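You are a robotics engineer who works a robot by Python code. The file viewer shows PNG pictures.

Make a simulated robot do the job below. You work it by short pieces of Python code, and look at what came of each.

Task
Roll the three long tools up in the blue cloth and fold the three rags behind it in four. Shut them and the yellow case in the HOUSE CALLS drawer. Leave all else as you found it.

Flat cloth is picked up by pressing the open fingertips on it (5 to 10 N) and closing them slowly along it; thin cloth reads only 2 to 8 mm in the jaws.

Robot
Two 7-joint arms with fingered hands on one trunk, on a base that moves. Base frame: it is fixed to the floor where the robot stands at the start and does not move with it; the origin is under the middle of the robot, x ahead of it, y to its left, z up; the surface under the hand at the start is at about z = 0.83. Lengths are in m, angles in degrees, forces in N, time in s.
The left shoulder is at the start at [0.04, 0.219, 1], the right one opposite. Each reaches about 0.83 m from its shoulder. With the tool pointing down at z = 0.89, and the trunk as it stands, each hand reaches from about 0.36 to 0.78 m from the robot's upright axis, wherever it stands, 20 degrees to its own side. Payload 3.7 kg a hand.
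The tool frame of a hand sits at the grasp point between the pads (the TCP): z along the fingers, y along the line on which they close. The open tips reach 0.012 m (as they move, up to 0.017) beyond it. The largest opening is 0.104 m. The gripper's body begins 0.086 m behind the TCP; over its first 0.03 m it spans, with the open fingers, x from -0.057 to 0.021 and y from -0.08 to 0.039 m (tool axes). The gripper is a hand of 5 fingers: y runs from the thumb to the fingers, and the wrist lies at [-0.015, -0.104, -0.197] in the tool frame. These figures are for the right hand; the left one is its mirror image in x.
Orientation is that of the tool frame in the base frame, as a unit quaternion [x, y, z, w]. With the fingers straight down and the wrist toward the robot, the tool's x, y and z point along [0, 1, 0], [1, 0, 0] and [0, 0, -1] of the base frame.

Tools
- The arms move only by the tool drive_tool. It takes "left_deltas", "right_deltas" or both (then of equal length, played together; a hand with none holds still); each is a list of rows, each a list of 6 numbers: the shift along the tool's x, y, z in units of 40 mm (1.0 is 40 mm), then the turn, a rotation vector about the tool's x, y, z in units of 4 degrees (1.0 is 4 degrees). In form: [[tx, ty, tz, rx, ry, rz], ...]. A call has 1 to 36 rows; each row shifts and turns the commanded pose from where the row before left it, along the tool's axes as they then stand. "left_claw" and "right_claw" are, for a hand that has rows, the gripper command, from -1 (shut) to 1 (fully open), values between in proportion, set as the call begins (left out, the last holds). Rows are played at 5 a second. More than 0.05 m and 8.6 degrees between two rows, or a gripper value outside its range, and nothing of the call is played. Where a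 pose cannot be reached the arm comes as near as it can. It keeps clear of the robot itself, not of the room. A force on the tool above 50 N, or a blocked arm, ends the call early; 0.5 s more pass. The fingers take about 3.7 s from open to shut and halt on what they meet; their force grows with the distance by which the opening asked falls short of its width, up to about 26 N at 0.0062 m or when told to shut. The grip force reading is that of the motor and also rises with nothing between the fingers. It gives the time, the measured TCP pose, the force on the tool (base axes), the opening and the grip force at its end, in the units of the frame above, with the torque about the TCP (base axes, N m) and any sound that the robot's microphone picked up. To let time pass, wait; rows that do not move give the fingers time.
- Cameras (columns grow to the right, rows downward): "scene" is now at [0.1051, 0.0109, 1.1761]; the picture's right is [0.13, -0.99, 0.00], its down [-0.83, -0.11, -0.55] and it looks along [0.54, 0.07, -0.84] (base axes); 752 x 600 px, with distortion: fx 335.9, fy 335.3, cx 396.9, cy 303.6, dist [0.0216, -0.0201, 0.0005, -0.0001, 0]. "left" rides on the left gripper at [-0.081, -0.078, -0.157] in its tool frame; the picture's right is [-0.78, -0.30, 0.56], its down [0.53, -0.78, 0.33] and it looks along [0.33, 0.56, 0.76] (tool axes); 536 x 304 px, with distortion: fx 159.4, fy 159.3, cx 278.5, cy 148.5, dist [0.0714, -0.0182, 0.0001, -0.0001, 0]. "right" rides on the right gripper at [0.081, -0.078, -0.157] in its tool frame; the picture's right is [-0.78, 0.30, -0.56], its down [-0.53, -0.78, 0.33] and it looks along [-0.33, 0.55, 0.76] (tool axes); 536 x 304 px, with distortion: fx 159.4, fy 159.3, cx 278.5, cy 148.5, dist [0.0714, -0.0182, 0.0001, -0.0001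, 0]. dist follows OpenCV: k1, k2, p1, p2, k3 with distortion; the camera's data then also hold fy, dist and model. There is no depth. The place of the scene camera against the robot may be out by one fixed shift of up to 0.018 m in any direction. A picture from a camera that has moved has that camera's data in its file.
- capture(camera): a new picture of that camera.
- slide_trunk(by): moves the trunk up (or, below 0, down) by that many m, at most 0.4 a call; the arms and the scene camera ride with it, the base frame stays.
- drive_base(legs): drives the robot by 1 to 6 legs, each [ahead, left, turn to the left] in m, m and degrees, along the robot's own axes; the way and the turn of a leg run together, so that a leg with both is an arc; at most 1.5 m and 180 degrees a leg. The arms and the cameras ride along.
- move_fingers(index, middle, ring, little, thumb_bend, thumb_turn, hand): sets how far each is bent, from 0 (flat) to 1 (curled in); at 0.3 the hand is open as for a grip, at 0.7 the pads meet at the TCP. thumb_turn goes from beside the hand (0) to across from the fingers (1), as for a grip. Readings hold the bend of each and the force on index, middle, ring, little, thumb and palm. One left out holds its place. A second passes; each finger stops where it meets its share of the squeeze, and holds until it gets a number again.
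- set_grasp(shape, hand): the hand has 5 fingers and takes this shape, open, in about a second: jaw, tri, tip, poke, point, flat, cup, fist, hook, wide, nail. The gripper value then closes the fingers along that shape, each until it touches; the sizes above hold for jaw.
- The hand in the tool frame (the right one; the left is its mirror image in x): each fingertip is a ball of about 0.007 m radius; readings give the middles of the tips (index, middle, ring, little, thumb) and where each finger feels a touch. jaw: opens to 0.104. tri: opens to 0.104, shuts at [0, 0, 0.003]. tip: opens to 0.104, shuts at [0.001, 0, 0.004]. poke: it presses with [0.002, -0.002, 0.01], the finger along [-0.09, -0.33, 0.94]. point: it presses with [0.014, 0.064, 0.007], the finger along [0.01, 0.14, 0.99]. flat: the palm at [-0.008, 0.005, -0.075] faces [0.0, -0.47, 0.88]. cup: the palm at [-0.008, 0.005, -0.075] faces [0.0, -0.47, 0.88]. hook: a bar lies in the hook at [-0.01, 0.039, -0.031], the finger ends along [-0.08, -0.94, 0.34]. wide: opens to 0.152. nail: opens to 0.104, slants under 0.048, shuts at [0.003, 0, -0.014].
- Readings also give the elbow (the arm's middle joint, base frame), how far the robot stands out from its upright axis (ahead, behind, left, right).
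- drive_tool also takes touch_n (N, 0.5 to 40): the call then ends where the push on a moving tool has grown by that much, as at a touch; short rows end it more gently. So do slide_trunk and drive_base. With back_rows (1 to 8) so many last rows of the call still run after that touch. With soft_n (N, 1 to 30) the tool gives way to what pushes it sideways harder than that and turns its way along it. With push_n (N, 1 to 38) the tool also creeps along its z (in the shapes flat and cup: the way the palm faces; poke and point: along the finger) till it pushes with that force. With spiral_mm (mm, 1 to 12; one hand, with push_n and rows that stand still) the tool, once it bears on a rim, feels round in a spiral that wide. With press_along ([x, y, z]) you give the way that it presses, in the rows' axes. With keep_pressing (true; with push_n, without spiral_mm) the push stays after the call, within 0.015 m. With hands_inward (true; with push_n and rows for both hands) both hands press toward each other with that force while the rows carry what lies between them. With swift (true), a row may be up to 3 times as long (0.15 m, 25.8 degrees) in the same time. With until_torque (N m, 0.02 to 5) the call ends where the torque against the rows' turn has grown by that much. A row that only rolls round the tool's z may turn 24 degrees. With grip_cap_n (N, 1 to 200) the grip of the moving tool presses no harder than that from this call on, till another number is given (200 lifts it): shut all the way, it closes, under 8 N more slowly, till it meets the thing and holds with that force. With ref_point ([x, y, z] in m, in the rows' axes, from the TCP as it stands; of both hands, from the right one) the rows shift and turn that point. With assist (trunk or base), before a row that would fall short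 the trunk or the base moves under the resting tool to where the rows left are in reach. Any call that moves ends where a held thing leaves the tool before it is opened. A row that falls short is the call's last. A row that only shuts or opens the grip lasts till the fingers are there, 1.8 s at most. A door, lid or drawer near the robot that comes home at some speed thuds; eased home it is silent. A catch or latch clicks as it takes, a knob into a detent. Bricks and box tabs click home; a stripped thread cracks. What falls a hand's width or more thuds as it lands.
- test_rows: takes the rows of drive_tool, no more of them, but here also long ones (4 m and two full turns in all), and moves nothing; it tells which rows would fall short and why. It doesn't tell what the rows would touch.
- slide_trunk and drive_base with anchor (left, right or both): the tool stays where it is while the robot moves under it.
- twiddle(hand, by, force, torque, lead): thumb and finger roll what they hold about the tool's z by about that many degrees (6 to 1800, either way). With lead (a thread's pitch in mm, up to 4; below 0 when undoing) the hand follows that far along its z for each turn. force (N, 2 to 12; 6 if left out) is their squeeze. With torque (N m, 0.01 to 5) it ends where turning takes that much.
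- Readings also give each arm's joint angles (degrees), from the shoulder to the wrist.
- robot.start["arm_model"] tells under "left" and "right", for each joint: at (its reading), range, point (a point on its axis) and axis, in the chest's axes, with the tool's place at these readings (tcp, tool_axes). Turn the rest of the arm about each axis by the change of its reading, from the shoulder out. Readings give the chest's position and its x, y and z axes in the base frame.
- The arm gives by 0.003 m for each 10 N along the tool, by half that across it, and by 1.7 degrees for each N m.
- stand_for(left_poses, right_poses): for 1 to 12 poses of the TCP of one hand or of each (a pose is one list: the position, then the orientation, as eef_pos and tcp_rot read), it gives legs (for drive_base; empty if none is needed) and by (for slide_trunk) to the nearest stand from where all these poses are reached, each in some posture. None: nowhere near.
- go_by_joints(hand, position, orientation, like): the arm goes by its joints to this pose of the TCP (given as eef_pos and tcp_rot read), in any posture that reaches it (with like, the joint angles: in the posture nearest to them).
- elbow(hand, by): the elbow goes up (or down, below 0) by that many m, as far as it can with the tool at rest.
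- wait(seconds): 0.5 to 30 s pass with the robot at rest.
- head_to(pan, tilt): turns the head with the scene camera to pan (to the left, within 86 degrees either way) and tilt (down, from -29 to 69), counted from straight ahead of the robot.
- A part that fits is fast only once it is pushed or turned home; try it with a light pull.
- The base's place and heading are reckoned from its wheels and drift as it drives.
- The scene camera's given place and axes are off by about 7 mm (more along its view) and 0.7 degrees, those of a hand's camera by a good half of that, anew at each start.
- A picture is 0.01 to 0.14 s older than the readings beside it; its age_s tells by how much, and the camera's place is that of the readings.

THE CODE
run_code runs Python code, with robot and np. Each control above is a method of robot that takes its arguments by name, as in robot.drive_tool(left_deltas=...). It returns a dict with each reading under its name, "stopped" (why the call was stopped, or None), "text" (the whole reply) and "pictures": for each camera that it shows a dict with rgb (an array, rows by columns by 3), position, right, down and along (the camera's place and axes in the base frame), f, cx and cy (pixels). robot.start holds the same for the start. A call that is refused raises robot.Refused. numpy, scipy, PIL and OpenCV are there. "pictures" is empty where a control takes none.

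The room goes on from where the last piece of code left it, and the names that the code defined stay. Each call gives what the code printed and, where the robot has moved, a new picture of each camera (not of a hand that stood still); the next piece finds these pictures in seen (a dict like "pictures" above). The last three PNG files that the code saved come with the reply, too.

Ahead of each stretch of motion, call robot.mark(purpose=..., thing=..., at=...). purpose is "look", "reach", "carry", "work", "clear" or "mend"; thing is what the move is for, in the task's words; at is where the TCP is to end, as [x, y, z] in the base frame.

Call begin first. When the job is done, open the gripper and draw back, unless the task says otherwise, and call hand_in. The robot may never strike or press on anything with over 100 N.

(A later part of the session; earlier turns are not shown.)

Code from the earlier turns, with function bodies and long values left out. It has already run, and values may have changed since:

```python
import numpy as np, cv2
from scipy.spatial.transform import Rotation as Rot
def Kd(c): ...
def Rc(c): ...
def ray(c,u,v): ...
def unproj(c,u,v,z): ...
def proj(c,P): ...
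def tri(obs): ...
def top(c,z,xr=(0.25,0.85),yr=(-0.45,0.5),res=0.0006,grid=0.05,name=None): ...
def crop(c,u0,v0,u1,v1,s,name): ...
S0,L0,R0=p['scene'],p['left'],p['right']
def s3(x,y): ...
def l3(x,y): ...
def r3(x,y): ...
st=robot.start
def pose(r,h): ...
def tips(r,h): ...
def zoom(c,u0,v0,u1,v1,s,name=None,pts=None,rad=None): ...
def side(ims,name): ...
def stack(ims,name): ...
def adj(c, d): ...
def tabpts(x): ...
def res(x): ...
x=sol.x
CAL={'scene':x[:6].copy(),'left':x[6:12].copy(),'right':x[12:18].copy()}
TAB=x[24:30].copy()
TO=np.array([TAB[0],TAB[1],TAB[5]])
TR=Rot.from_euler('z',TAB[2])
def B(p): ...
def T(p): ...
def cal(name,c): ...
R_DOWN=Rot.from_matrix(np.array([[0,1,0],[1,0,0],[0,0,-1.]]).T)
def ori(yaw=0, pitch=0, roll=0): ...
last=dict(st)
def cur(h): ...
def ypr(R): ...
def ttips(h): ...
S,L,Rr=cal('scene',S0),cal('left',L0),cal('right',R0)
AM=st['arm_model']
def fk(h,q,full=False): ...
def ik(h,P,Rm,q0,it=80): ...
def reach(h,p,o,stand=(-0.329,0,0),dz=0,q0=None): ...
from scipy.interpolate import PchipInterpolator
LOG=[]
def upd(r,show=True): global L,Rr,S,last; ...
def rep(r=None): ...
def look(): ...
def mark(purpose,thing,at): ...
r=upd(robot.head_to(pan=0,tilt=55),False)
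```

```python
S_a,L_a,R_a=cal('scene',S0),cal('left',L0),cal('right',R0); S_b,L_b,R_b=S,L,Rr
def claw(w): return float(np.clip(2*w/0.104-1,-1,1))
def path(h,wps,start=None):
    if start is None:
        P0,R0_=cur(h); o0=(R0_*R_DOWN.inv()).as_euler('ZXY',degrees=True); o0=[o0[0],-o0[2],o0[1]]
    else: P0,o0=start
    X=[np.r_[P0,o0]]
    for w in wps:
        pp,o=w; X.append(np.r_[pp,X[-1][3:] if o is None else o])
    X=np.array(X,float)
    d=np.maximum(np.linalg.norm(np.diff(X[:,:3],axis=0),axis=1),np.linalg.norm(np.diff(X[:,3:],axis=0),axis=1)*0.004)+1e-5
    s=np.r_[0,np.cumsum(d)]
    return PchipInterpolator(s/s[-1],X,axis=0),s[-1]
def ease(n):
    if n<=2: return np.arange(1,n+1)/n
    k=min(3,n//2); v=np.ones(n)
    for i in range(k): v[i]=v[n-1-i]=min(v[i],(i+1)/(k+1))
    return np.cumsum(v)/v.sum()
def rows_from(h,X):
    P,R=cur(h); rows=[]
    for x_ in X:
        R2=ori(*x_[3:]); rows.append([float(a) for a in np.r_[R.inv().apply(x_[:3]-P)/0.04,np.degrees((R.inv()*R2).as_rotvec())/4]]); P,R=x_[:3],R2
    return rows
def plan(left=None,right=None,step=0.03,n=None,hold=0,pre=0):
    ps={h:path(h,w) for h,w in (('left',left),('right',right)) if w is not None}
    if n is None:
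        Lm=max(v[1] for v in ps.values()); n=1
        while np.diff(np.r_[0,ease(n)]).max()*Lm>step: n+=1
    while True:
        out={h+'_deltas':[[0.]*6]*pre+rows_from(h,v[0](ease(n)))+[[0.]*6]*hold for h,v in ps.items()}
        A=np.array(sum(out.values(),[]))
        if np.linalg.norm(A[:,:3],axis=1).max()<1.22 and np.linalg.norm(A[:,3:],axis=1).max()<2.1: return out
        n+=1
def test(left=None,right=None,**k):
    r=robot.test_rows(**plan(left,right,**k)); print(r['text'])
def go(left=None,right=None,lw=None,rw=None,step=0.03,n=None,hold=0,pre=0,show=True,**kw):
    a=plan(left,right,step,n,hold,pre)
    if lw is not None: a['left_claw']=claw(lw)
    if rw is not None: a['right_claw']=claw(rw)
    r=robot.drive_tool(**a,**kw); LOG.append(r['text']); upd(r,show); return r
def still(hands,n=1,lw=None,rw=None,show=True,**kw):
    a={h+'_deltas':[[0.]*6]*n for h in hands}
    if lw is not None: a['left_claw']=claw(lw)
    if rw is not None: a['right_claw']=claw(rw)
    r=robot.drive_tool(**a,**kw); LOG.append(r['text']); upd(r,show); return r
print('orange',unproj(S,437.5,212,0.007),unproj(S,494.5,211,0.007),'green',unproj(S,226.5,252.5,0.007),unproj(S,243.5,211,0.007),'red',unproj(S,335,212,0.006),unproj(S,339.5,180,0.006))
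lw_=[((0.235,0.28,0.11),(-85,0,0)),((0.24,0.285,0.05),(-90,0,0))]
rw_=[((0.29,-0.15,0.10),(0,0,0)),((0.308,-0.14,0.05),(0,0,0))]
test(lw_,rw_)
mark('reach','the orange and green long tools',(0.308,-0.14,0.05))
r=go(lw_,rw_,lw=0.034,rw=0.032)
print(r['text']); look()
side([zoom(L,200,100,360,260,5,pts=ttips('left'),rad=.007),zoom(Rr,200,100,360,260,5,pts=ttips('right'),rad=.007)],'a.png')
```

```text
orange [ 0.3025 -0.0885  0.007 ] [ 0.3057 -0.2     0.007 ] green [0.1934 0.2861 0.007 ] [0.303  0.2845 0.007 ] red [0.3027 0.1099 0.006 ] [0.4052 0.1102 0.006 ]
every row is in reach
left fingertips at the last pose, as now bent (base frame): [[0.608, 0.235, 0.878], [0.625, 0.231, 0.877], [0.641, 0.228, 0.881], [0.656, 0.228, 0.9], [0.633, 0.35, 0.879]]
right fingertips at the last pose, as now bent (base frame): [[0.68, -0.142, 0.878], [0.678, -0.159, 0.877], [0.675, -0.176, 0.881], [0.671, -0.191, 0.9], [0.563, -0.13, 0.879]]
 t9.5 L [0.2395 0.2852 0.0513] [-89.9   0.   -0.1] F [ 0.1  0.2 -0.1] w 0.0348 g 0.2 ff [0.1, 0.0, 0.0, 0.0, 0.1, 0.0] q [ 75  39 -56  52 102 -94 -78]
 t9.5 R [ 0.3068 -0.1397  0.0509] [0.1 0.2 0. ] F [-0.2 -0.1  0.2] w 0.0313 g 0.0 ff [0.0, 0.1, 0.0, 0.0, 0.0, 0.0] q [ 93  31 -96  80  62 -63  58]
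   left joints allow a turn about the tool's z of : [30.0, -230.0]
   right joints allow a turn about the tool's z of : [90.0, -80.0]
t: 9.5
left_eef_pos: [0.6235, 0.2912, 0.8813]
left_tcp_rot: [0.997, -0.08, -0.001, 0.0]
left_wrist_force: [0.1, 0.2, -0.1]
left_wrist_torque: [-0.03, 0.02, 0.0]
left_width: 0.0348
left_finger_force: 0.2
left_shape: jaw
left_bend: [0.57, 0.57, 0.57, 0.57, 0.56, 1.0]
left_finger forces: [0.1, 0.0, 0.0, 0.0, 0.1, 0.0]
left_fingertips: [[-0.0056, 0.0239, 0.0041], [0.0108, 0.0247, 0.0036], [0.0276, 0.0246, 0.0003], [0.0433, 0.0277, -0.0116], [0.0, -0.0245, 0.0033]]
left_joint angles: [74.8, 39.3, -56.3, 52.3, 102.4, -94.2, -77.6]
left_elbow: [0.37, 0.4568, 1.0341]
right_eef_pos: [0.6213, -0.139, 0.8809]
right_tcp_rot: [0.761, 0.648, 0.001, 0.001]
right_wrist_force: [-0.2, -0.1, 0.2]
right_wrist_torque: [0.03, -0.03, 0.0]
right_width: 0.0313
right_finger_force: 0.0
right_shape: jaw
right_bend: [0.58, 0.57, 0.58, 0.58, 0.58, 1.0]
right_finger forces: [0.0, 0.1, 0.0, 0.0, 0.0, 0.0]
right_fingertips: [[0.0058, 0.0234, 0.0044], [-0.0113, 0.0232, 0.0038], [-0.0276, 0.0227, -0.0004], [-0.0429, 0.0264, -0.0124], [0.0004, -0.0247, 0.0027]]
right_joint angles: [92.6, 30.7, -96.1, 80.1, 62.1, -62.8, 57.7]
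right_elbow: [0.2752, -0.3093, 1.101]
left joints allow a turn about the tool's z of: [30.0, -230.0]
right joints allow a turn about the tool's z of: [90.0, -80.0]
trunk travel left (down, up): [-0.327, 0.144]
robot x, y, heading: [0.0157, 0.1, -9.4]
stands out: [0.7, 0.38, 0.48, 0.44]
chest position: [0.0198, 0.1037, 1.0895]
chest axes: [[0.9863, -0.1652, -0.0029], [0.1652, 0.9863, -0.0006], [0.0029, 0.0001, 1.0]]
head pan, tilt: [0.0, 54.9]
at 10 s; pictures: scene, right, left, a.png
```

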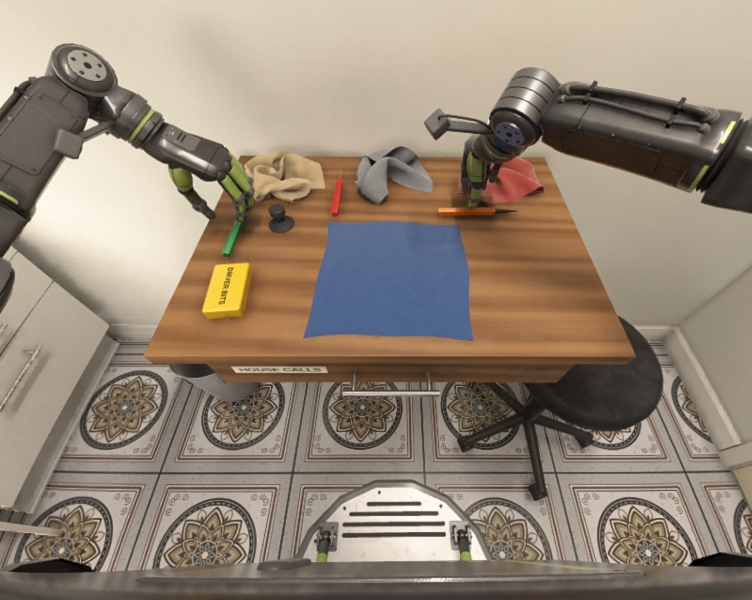

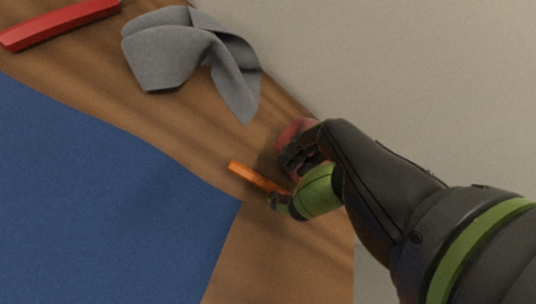

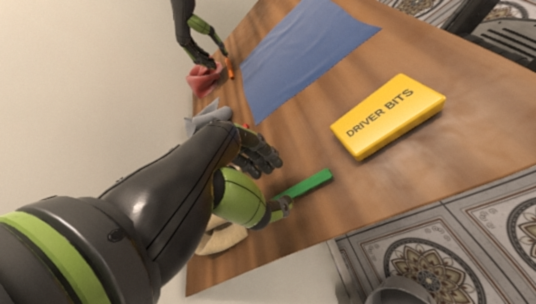

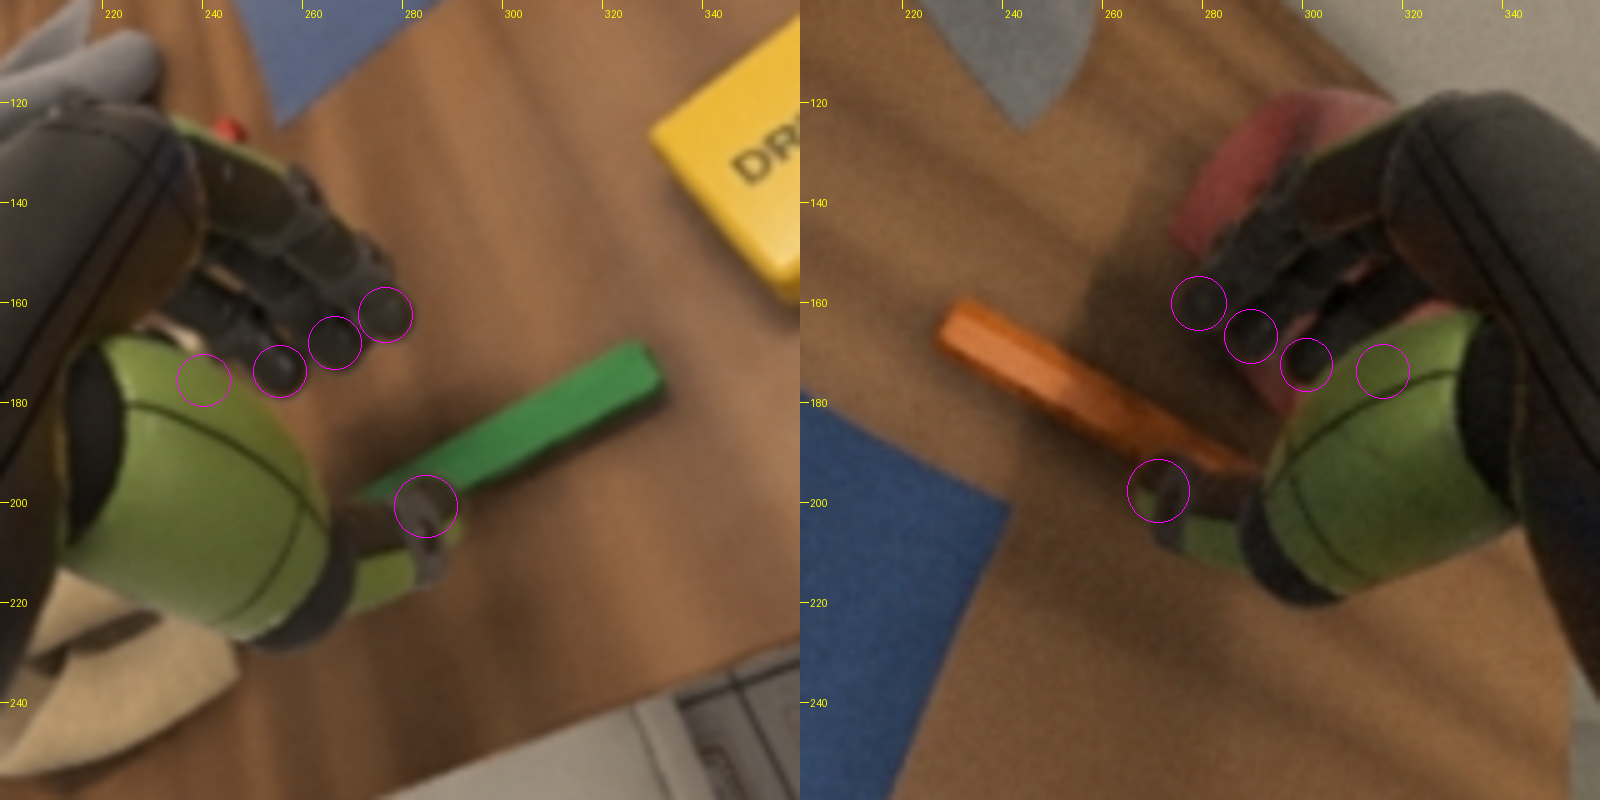

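```python
print('green',unproj(L,328.5,173,0.007),unproj(L,298,189.5,0.007))
print('orange',unproj(Rr,229.5,163.5,0.007),unproj(Rr,270,185,0.007))
print('cloth FR',unproj(Rr,241.5,201,0.002),'cloth FL',unproj(L,255,125.5,0.002))
L_c,R_c=L,Rr
top(Rr,0.007,xr=(0.2,0.5),yr=(-0.25,0.15),res=0.0004,grid=0.02,name='a.png')
top(L,0.007,xr=(0.0,0.4),yr=(0.1,0.4),res=0.0004,grid=0.02,name='b.png')
zoom(Rr,100,0,280,135,8,'c.png')
```

```text
green [0.1892 0.291  0.007 ] [0.2363 0.2912 0.007 ]
orange [ 0.3094 -0.0873  0.007 ] [ 0.3115 -0.1522  0.007 ]
cloth FR [ 0.2761 -0.1245  0.002 ] cloth FL [0.2753 0.1301 0.002 ]
at 10 s; pictures: a.png, b.png, c.png
```

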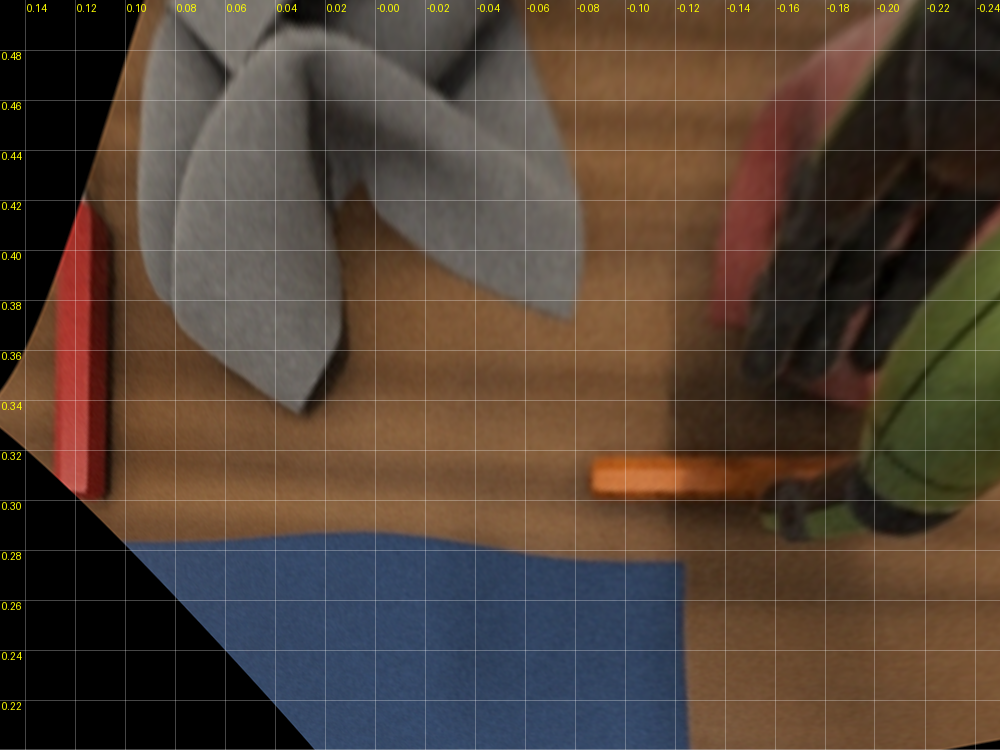

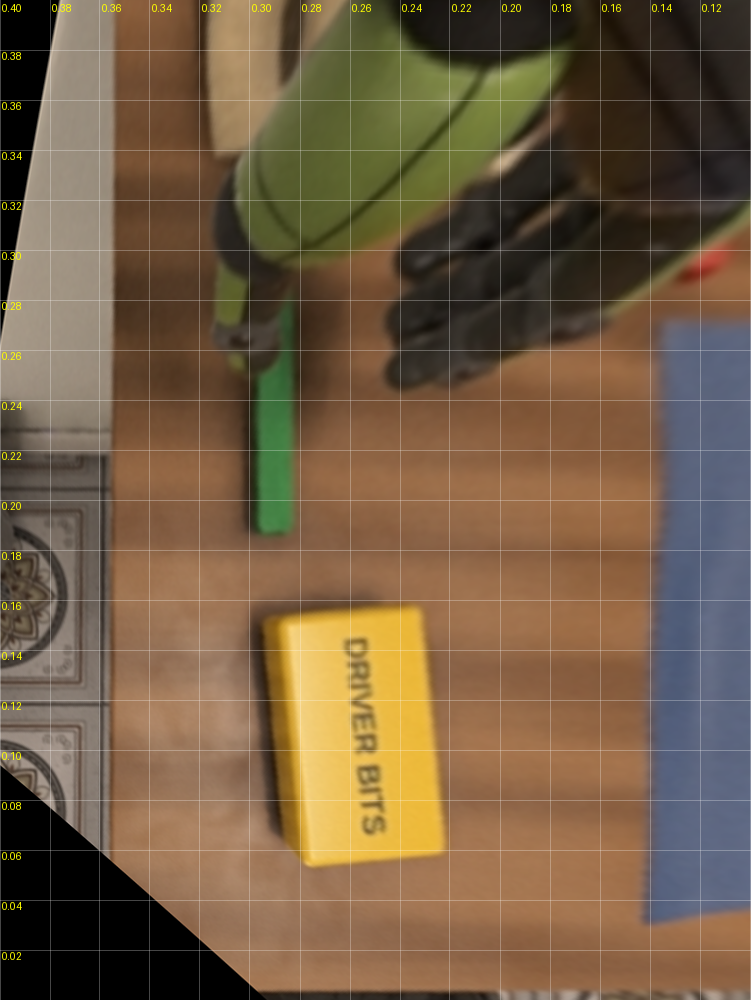

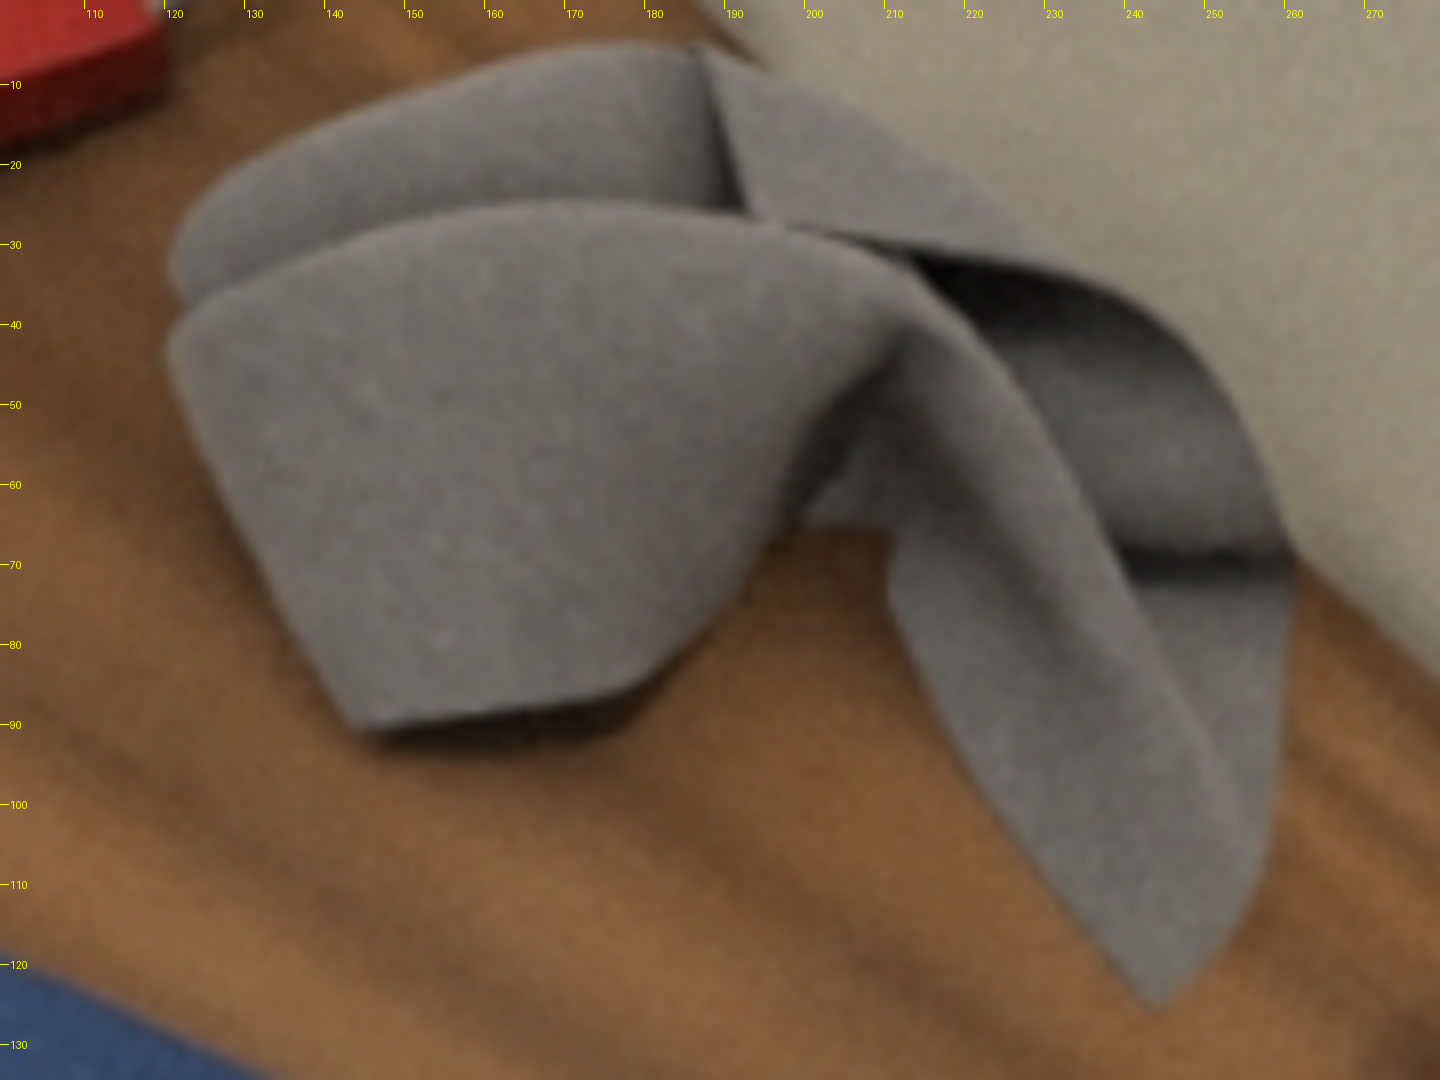

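```python
mark('reach','the orange and green long tools',(0.3095,-0.14,0.011))
r=go([((0.24,0.290,0.035),(-90,0,0)),((0.24,0.290,0.008),None)],[((0.3095,-0.14,0.035),(0,0,0)),((0.3095,-0.14,0.008),None)],step=0.008,touch_n=3)
print(r['text'][:600]); print(ttips('left'),ttips('right'),sep='\n')
look()
side([zoom(L,200,100,360,260,5,pts=ttips('left'),rad=.007),zoom(Rr,200,100,360,260,5,pts=ttips('right'),rad=.007)],'a.png')
```

```text
STOPPED: stopped in row 8 (right hand): the force on the tool changed by as much as was asked; the commanded pose now lies on the row's line, as far along as the tool got
 t11.9 L [0.2394 0.2895 0.0182] [-89.9   0.   -0.1] F [ 0.   0.4 -0.1] w 0.0348 g 0.0 ff [0.0, 0.0, 0.0, 0.1, 0.0, 0.1] q [ 72  39 -56  51 102 -92 -81]
 t11.9 R [ 0.3104 -0.1399  0.0179] [-0. -0.  0.] F [ 0.4 -0.2  0.9] w 0.0316 g 0.1 ff [0.0, 0.1, 0.0, 0.0, 0.9, 0.0] q [ 90  30 -98  78  60 -59  59]
   right_touch : [None, None, None, None, [0.0038, -0.0277, 0.012]]
   left joints allow a turn about the tool's z of : [30.0, -240.0]
   right joints allow a turn about the tool's z of : [80.0, -80.0]
   stopped in row 8 (right hand) : the force on the tool changed by as much as was asked; the commanded pose now lies on the row's line, as far along as the tool got
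t: 11.9
left_eef_pos: [0.6241, 0.2955, 0.8482]
left_tcp_rot: [0.997, -0.08, -0.001, 0.0]
left_wrist_force: [0.1, 0.4, -0.1]
left_wrist_torque: [-0.07, 0.01, -0.01]
left_width: 0.0348
left_finger_force: 0.0
left_shape: jaw
left_bend: [0.57, 0.57, 0.57, 0.57, 0.56, 1.0]
left_finger forces: [0.0, 0.0, 0.0, 0.1, 0.0, 0.1]
left_fingertips: [[-0.0056, 0.0239, 0.0041], [0.0108, 0.0247, 0.0036], [0.0276, 0.0246, 0.0003], [0.0433, 0.0277, -0.0116], [0.0, -0.0245, 0.0033]]
left_joint angles: [71.5, 38.9, -56.0, 50.8, 101.6, -92.0, -80.8]
left_elbow: [0.3669, 0.4559, 1.02]
right_eef_pos: [0.6248, -0.1398
[[0.2338 0.2656 0.0141]
 [0.2503 0.2649 0.0146]
 [0.2671 0.265  0.0179]
 [0.2828 0.2619 0.0297]
 [0.2393 0.314  0.0149]]
[[ 0.3338 -0.1342  0.0135]
 [ 0.3336 -0.1513  0.0141]
 [ 0.3331 -0.1676  0.0183]
 [ 0.3368 -0.1829  0.0303]
 [ 0.2857 -0.1395  0.0152]]
at 12 s; pictures: scene, right, left, a.png
```

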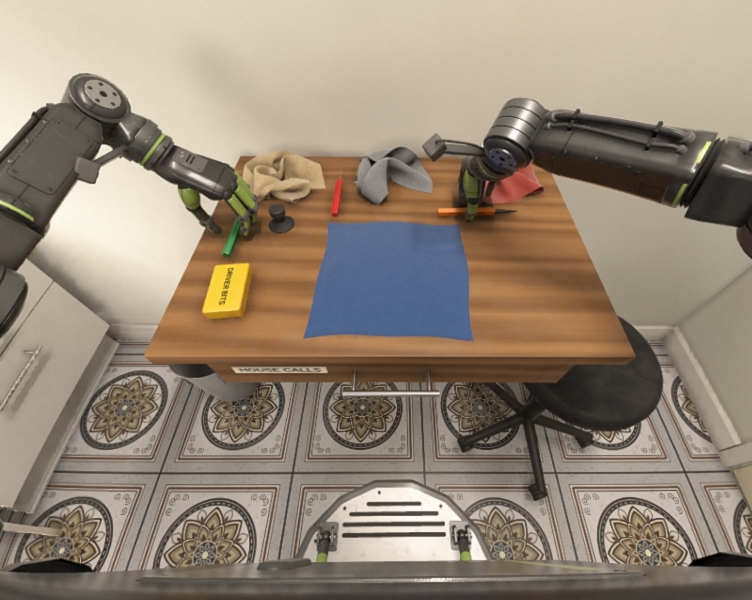

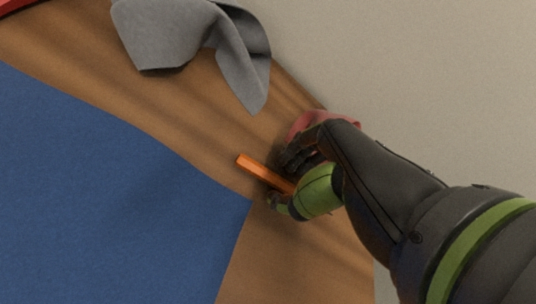

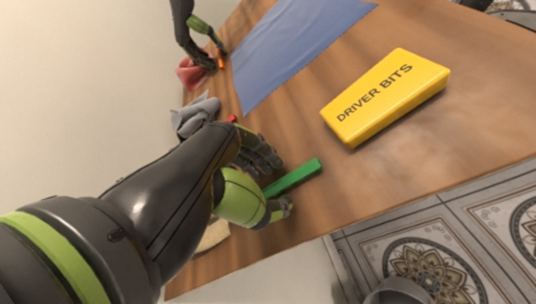

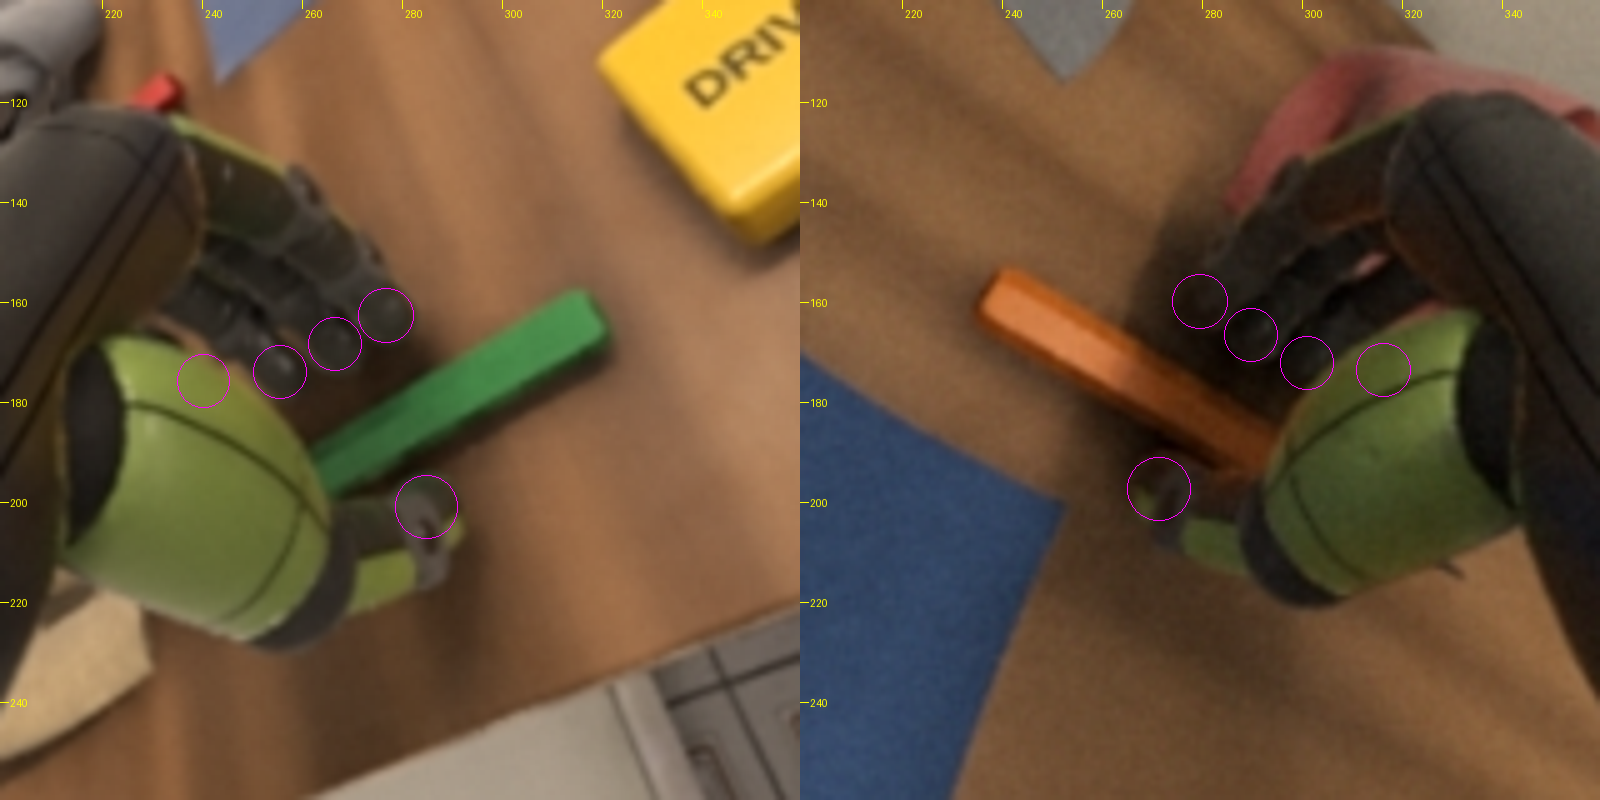

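```python
r=go([((0.24,0.290,0.009),(-90,0,0))],None,step=0.003,touch_n=2)
r=still(['left','right'],n=1,lw=0,rw=0,grip_cap_n=8)
print(np.array(last['left_fingertips']),np.array(last['right_fingertips']),sep='\n')
look()
side([zoom(L,200,100,360,260,5,pts=ttips('left'),rad=.007),zoom(Rr,200,100,360,260,5,pts=ttips('right'),rad=.007)],'a.png')
```

```text
t13.5 L [0.2408 0.2904 0.0091] [-90.5  -0.    0.3] F [0.1 0.4 0. ] w 0.0348 g 0.0 ff [0.0, 0.0, 0.0, 0.0, 0.0, 0.1] q [ 71  39 -56  50 101 -91 -82]
 t13.5 R [ 0.3089 -0.1395  0.0179] [-0. -0.  0.] F [ 0.2 -0.3  0.4] w 0.0316 g 0.1 ff [0.0, 0.0, 0.1, 0.0, 0.4, 0.1] q [ 90  30 -98  79  60 -60  59]
   right_touch : [None, None, None, None, [0.0041, -0.0272, 0.0121]]
   left joints allow a turn about the tool's z of : [20.0, -240.0]
 t15.4 L [0.2408 0.2899 0.0093] [-90.5  -0.    0.3] F [-0.   0.1  0.7] w 0.0097 g 8.3 ff [3.7, 2.8, 1.1, 0.1, 6.7, 0.0] q [ 71  39 -56  50 101 -91 -82]
 t15.4 R [ 0.3096 -0.1398  0.018 ] [-0. -0.  0.] F [ 0.4 -0.2  1.1] w 0.0084 g 8.1 ff [6.5, 1.7, 1.2, 0.0, 8.3, 0.0] q [ 90  30 -98  79  60 -59  59]
   left_mean force : [0.17, 0.24, 0.42]
   left_touch : [[-0.0056, 0.0051, 0.0049], [0.012, 0.0031, 0.0054], [0.0261, 0.0007, 0.0034], None, [-0.0008, -0.0098, 0.0052]]
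   right_mean force : [0.03, -0.19, 1.16]
   right_touch : [[0.0073, 0.0083, 0.0059], [-0.0109, 0.0045, 0.0041], [-0.0275, 0.0026, 0.0026], None, [0.0002, -0.0087, 0.0029]]
   left joints allow a turn about the tool's z of : [20.0, -240.0]
   right joints allow a turn about the tool's z of : [80.0, -80.0]
[[-0.0058  0.0103  0.003 ]
 [ 0.0112  0.0083  0.0039]
 [ 0.0279  0.0063 -0.0009]
 [ 0.0417  0.0056 -0.0123]
 [-0.0007 -0.0145  0.003 ]]
[[ 0.005   0.0127  0.0042]
 [-0.0109  0.0103  0.0037]
 [-0.0285  0.0088 -0.0002]
 [-0.0415  0.0071 -0.0118]
 [ 0.0011 -0.0138  0.003 ]]
at 15 s; pictures: scene, right, left, a.png
```

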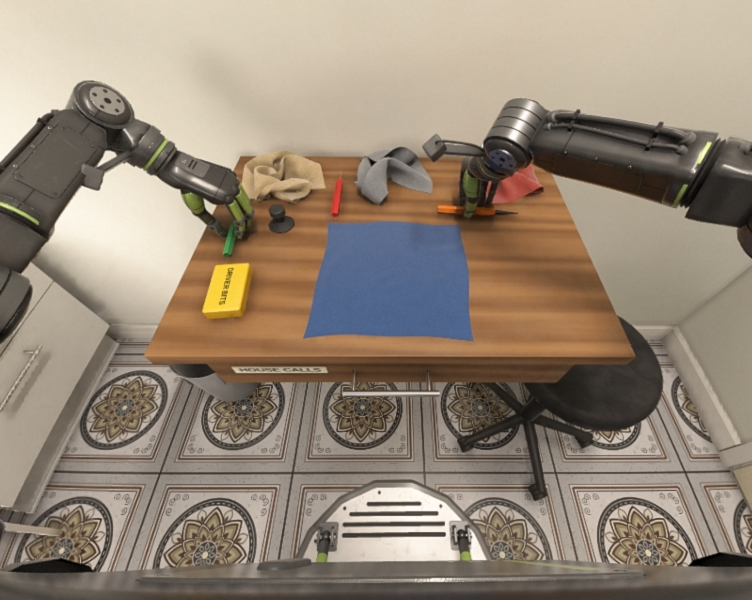

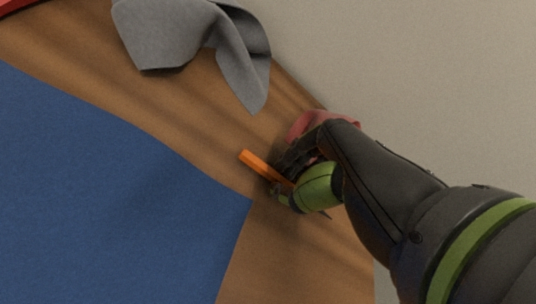

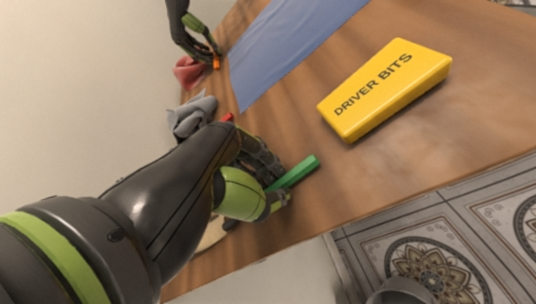

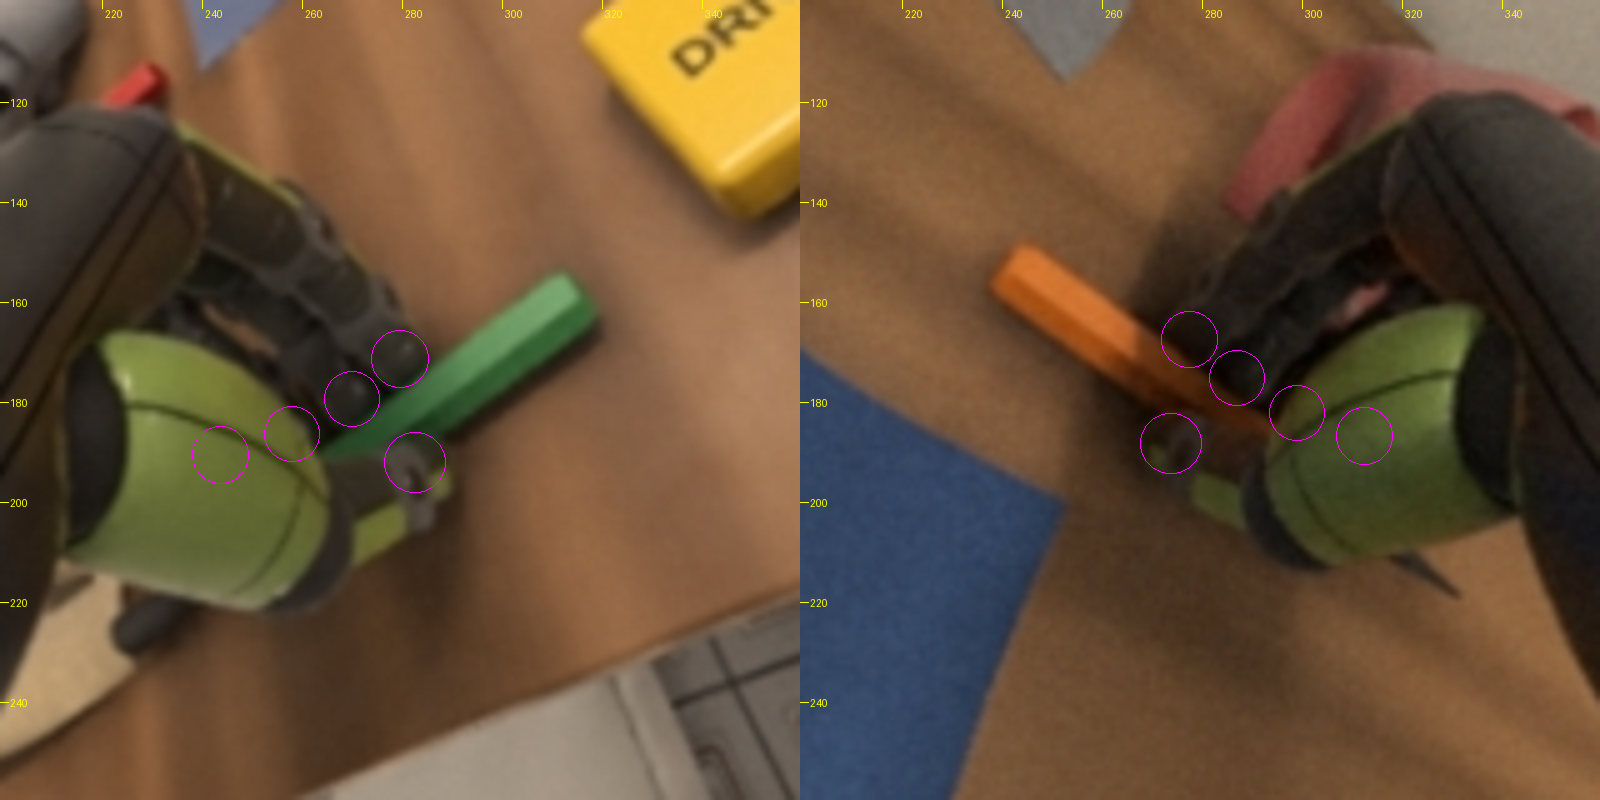

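```python
mark('carry','the orange long tool to the blue cloth',(0.14,0.024,0.045))
r=go([((0.24,0.29,0.04),(-90,0,0)),((0.21,0.28,0.09),(-65,0,0)),((0.13,0.27,0.10),(-10,10,0))],
     [((0.308,-0.14,0.045),(0,0,0)),((0.22,-0.05,0.075),(3,0,0)),((0.14,0.024,0.045),(5,0,0))])
look()
zoom(S,290,190,500,350,7,'a.png')
side([zoom(L,180,100,360,260,5),zoom(Rr,200,100,380,260,5)],'b.png')
```

```text
t19.3 L [0.1302 0.2701 0.0995] [-9.9  9.7 -0. ] F [ 0.3  0.4 -0.2] w 0.0092 g 7.6 ff [3.4, 2.5, 0.7, 0.0, 6.7, 0.1] q [ 60  75 -53 129  57 -67  46]
 t19.3 R [0.1397 0.0243 0.045 ] [ 5.1 -0.1 -0.2] F [ 0.1  0.1 -0.3] w 0.0073 g 7.9 ff [4.7, 1.8, 1.4, 0.0, 8.0, 0.0] q [ 94  17 -98 108  55 -81  91]
   left_touch : [[-0.0068, 0.0052, 0.0051], [0.0116, 0.0029, 0.0048], [0.027, 0.0015, 0.0031], None, [0.0008, -0.0104, 0.0046]]
   right_touch : [[0.007, 0.0063, 0.0049], [-0.0109, 0.0059, 0.0047], [-0.0279, 0.0043, 0.003], None, [-0.0012, -0.0092, 0.0033]]
   left joints allow a turn about the tool's z of : [210.0, -120.0]
   right joints allow a turn about the tool's z of : [130.0, -210.0]
at 19 s; pictures: scene, right, left, a.png, b.png
```

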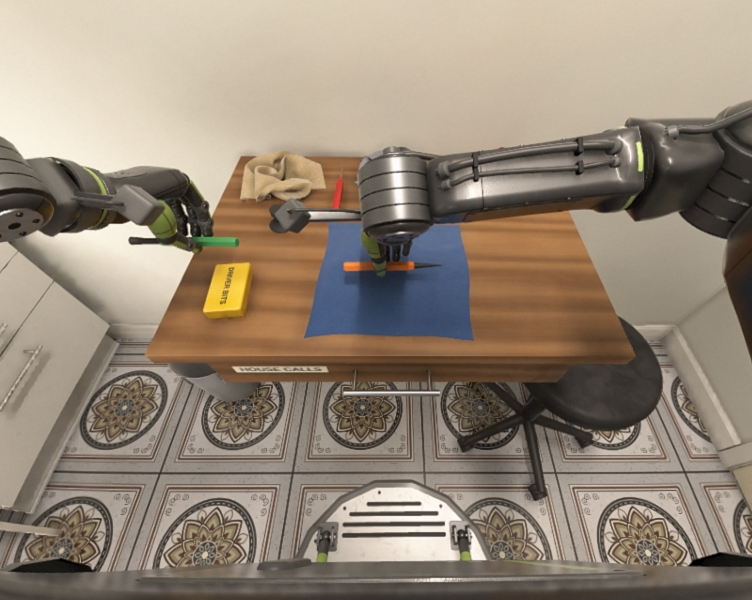

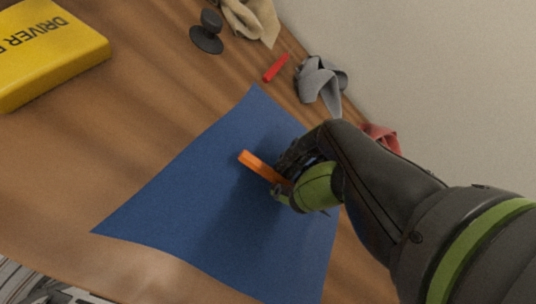

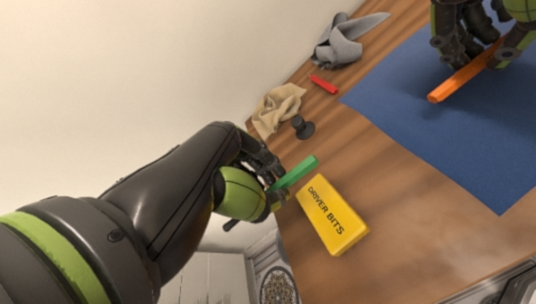

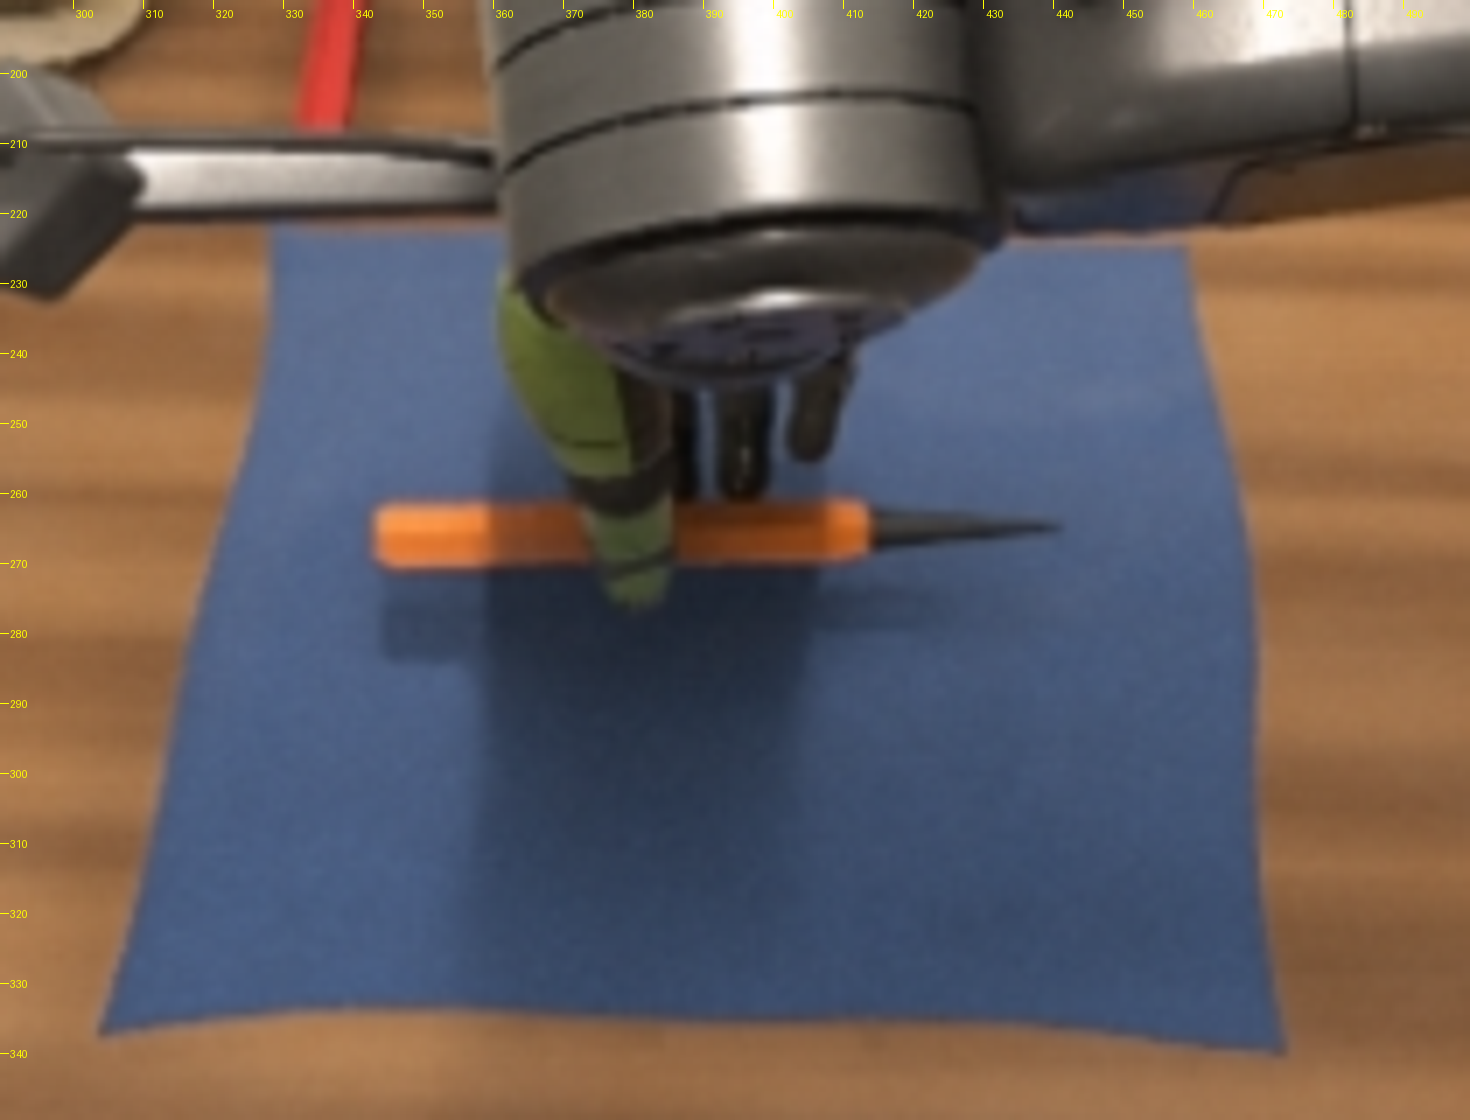

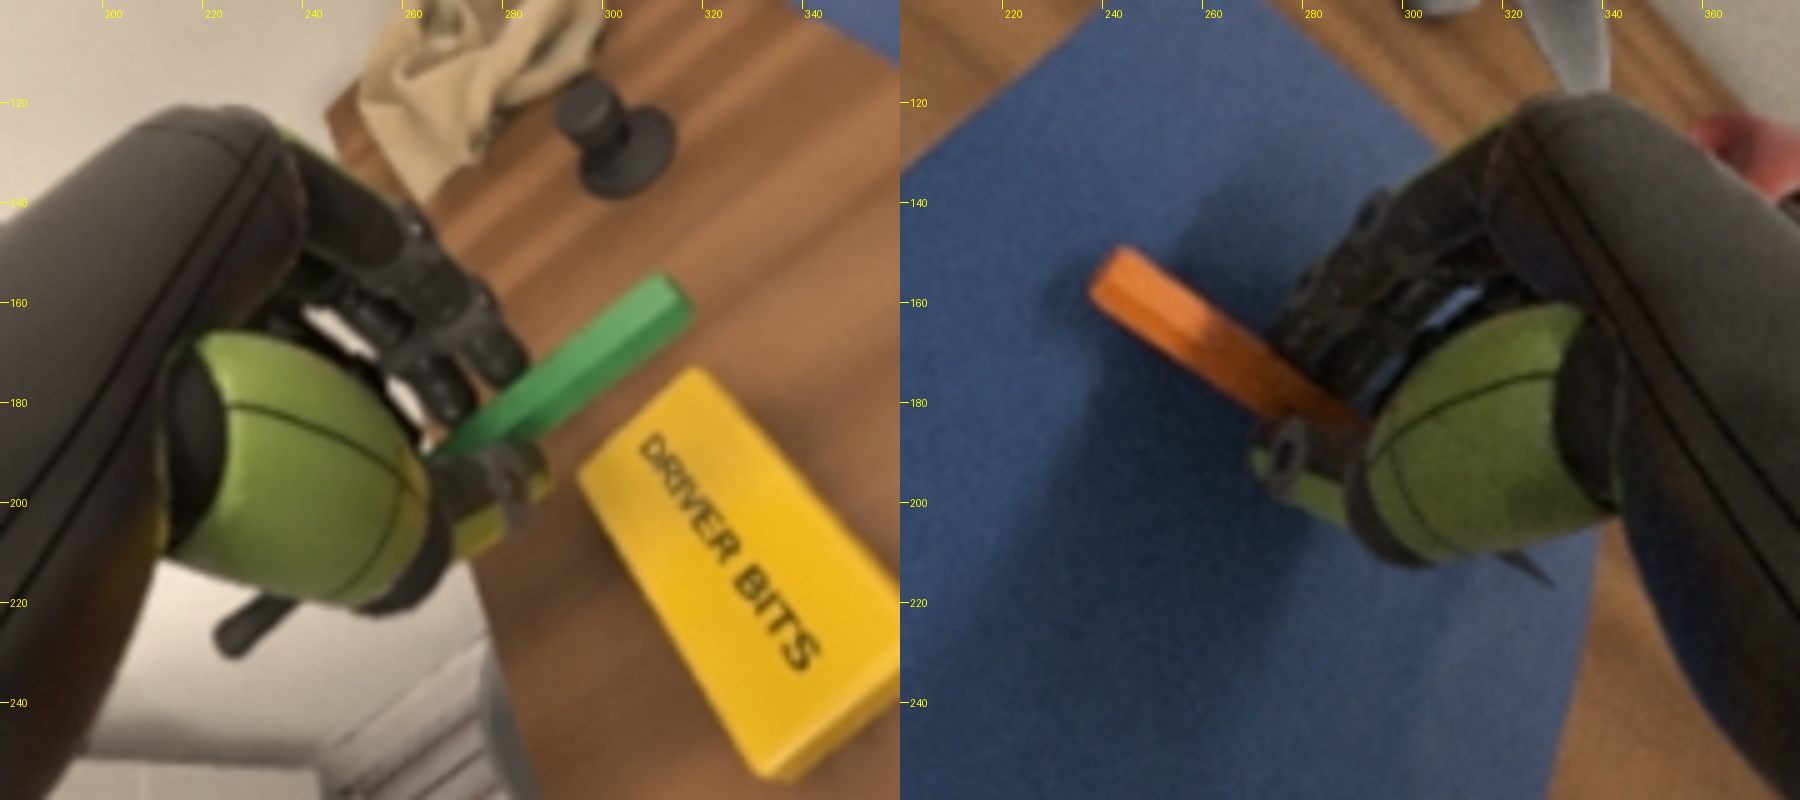

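```python
print('orange',tri([(S,343.5,266.2),(Rr,241,153.5)]),tri([(S,441,264.7),(Rr,330.5,217)]))
print('green',tri([(S,238.5,242),(L,315,158)]),tri([(S,129.5,241),(L,225,228.5)]))
mark('carry','the orange long tool to the blue cloth',(0.137,0.026,0.015))
r=go(None,[((0.137,0.026,0.028),(4.5,0,0)),((0.137,0.026,0.008),None)],step=0.006,touch_n=2)
mark('clear','the orange long tool',(0.11,-0.22,0.08))
r=still(['right'],rw=0.026)
r=go(None,[((0.137,0.024,0.045),None),((0.125,-0.08,0.08),(10,0,0)),((0.10,-0.23,0.08),(20,0,0))])
look()
top(S,0.006,xr=(-0.02,0.32),yr=(-0.2,0.2),res=0.0003,grid=0.02,name='a.png')
```

```text
orange (array([0.141 , 0.0773, 0.0331]), [0.0015, 0.0015]) (array([ 0.1433, -0.0777,  0.0343]), [0.0011, 0.0011])
green (array([0.1287, 0.2188, 0.0935]), [0.0017, 0.0017]) (array([0.1284, 0.3668, 0.0966]), [0.0007, 0.0007])
STOPPED: stopped in row 9 (right hand): the force on the tool changed by as much as was asked; the commanded pose now lies on the row's line, as far along as the tool got
 t21.6 L [0.1304 0.2701 0.0995] [-10.1   9.7   0. ] F [0.1 0.3 0. ] w 0.0092 g 7.5 ff [3.4, 2.6, 0.8, 0.0, 6.6, 0.0] q [ 60  75 -53 129  57 -67  46]
 t21.6 R [0.1378 0.0263 0.017 ] [ 4.5 -0.1  0.2] F [ 0.2 -0.3  1.2] w 0.0084 g 7.8 ff [5.6, 1.8, 1.6, 0.0, 8.7, 0.0] q [  91   16 -100  108   51  -80   93]
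   left_touch : [[-0.0061, 0.0056, 0.0051], [0.0106, 0.0031, 0.0058], [0.0272, 0.0018, 0.0036], None, [-0.0003, -0.01, 0.0053]]
   right_touch : [[0.0064, 0.0076, 0.0044], [-0.0115, 0.0048, 0.0039], [-0.0272, 0.004, 0.0024], None, [-0.0003, -0.0086, 0.0033]]
   right joints allow a turn about the tool's z of : [110.0, -220.0]
   stopped in row 9 (right hand) : the force on the tool changed by as much as was asked; the commanded pose now lies on the row's line, as far along as the tool got
 t22.8 L [0.1303 0.2702 0.0997] [-10.1   9.7   0. ] F [ 0.   0.5 -0.1] w 0.0089 g 8.1 ff [3.1, 3.1, 0.8, 0.1, 6.8, 0.0] q [ 60  75 -53 129  57 -67  46]
 t22.8 R [0.1376 0.0261 0.0167] [ 4.5 -0.1  0.2] F [ 0.  -0.2  0.1] w 0.0267 g 0.0 ff [0.1, 0.0, 0.0, 0.0, 0.0, 0.0] q [  91   16 -100  108   51  -80   93]
   left_mean force : [0.11, 0.38, -0.05]
   left_touch : [[-0.0063, 0.0049, 0.0043], [0.0102, 0.0031, 0.0051], [0.0271, 0.0014, 0.0024], None, [-0.0001, -0.0098, 0.005]]
   right_mean force : [0.06, -0.21, 0.45]
   right joints allow a turn about the tool's z of : [110.0, -220.0]
 t26.0 L [0.1301 0.2693 0.1001] [-10.1   9.7   0. ] F [ 0.2  0.1 -0.4] w 0.0078 g 8.1 ff [3.1, 2.9, 1.0, 0.0, 6.7, 0.0] q [ 60  75 -53 129  57 -67  46]
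 t26.0 R [ 0.0979 -0.2304  0.0806] [19.8  0.1  0.1] F [0.1 0.  0. ] w 0.0267 g 0.0 ff [0.0, 0.0, 0.0, 0.0, 0.0, 0.1] q [ 98  72 -95 129  70 -61  43]
   left_touch : [[-0.0057, 0.0056, 0.0053], [0.01, 0.0027, 0.0048], [0.0272, 0.001, 0.0026], None, [0.0001, -0.0109, 0.005]]
   right joints allow a turn about the tool's z of : [130.0, -210.0]
at 26 s; pictures: scene, right, a.png
```

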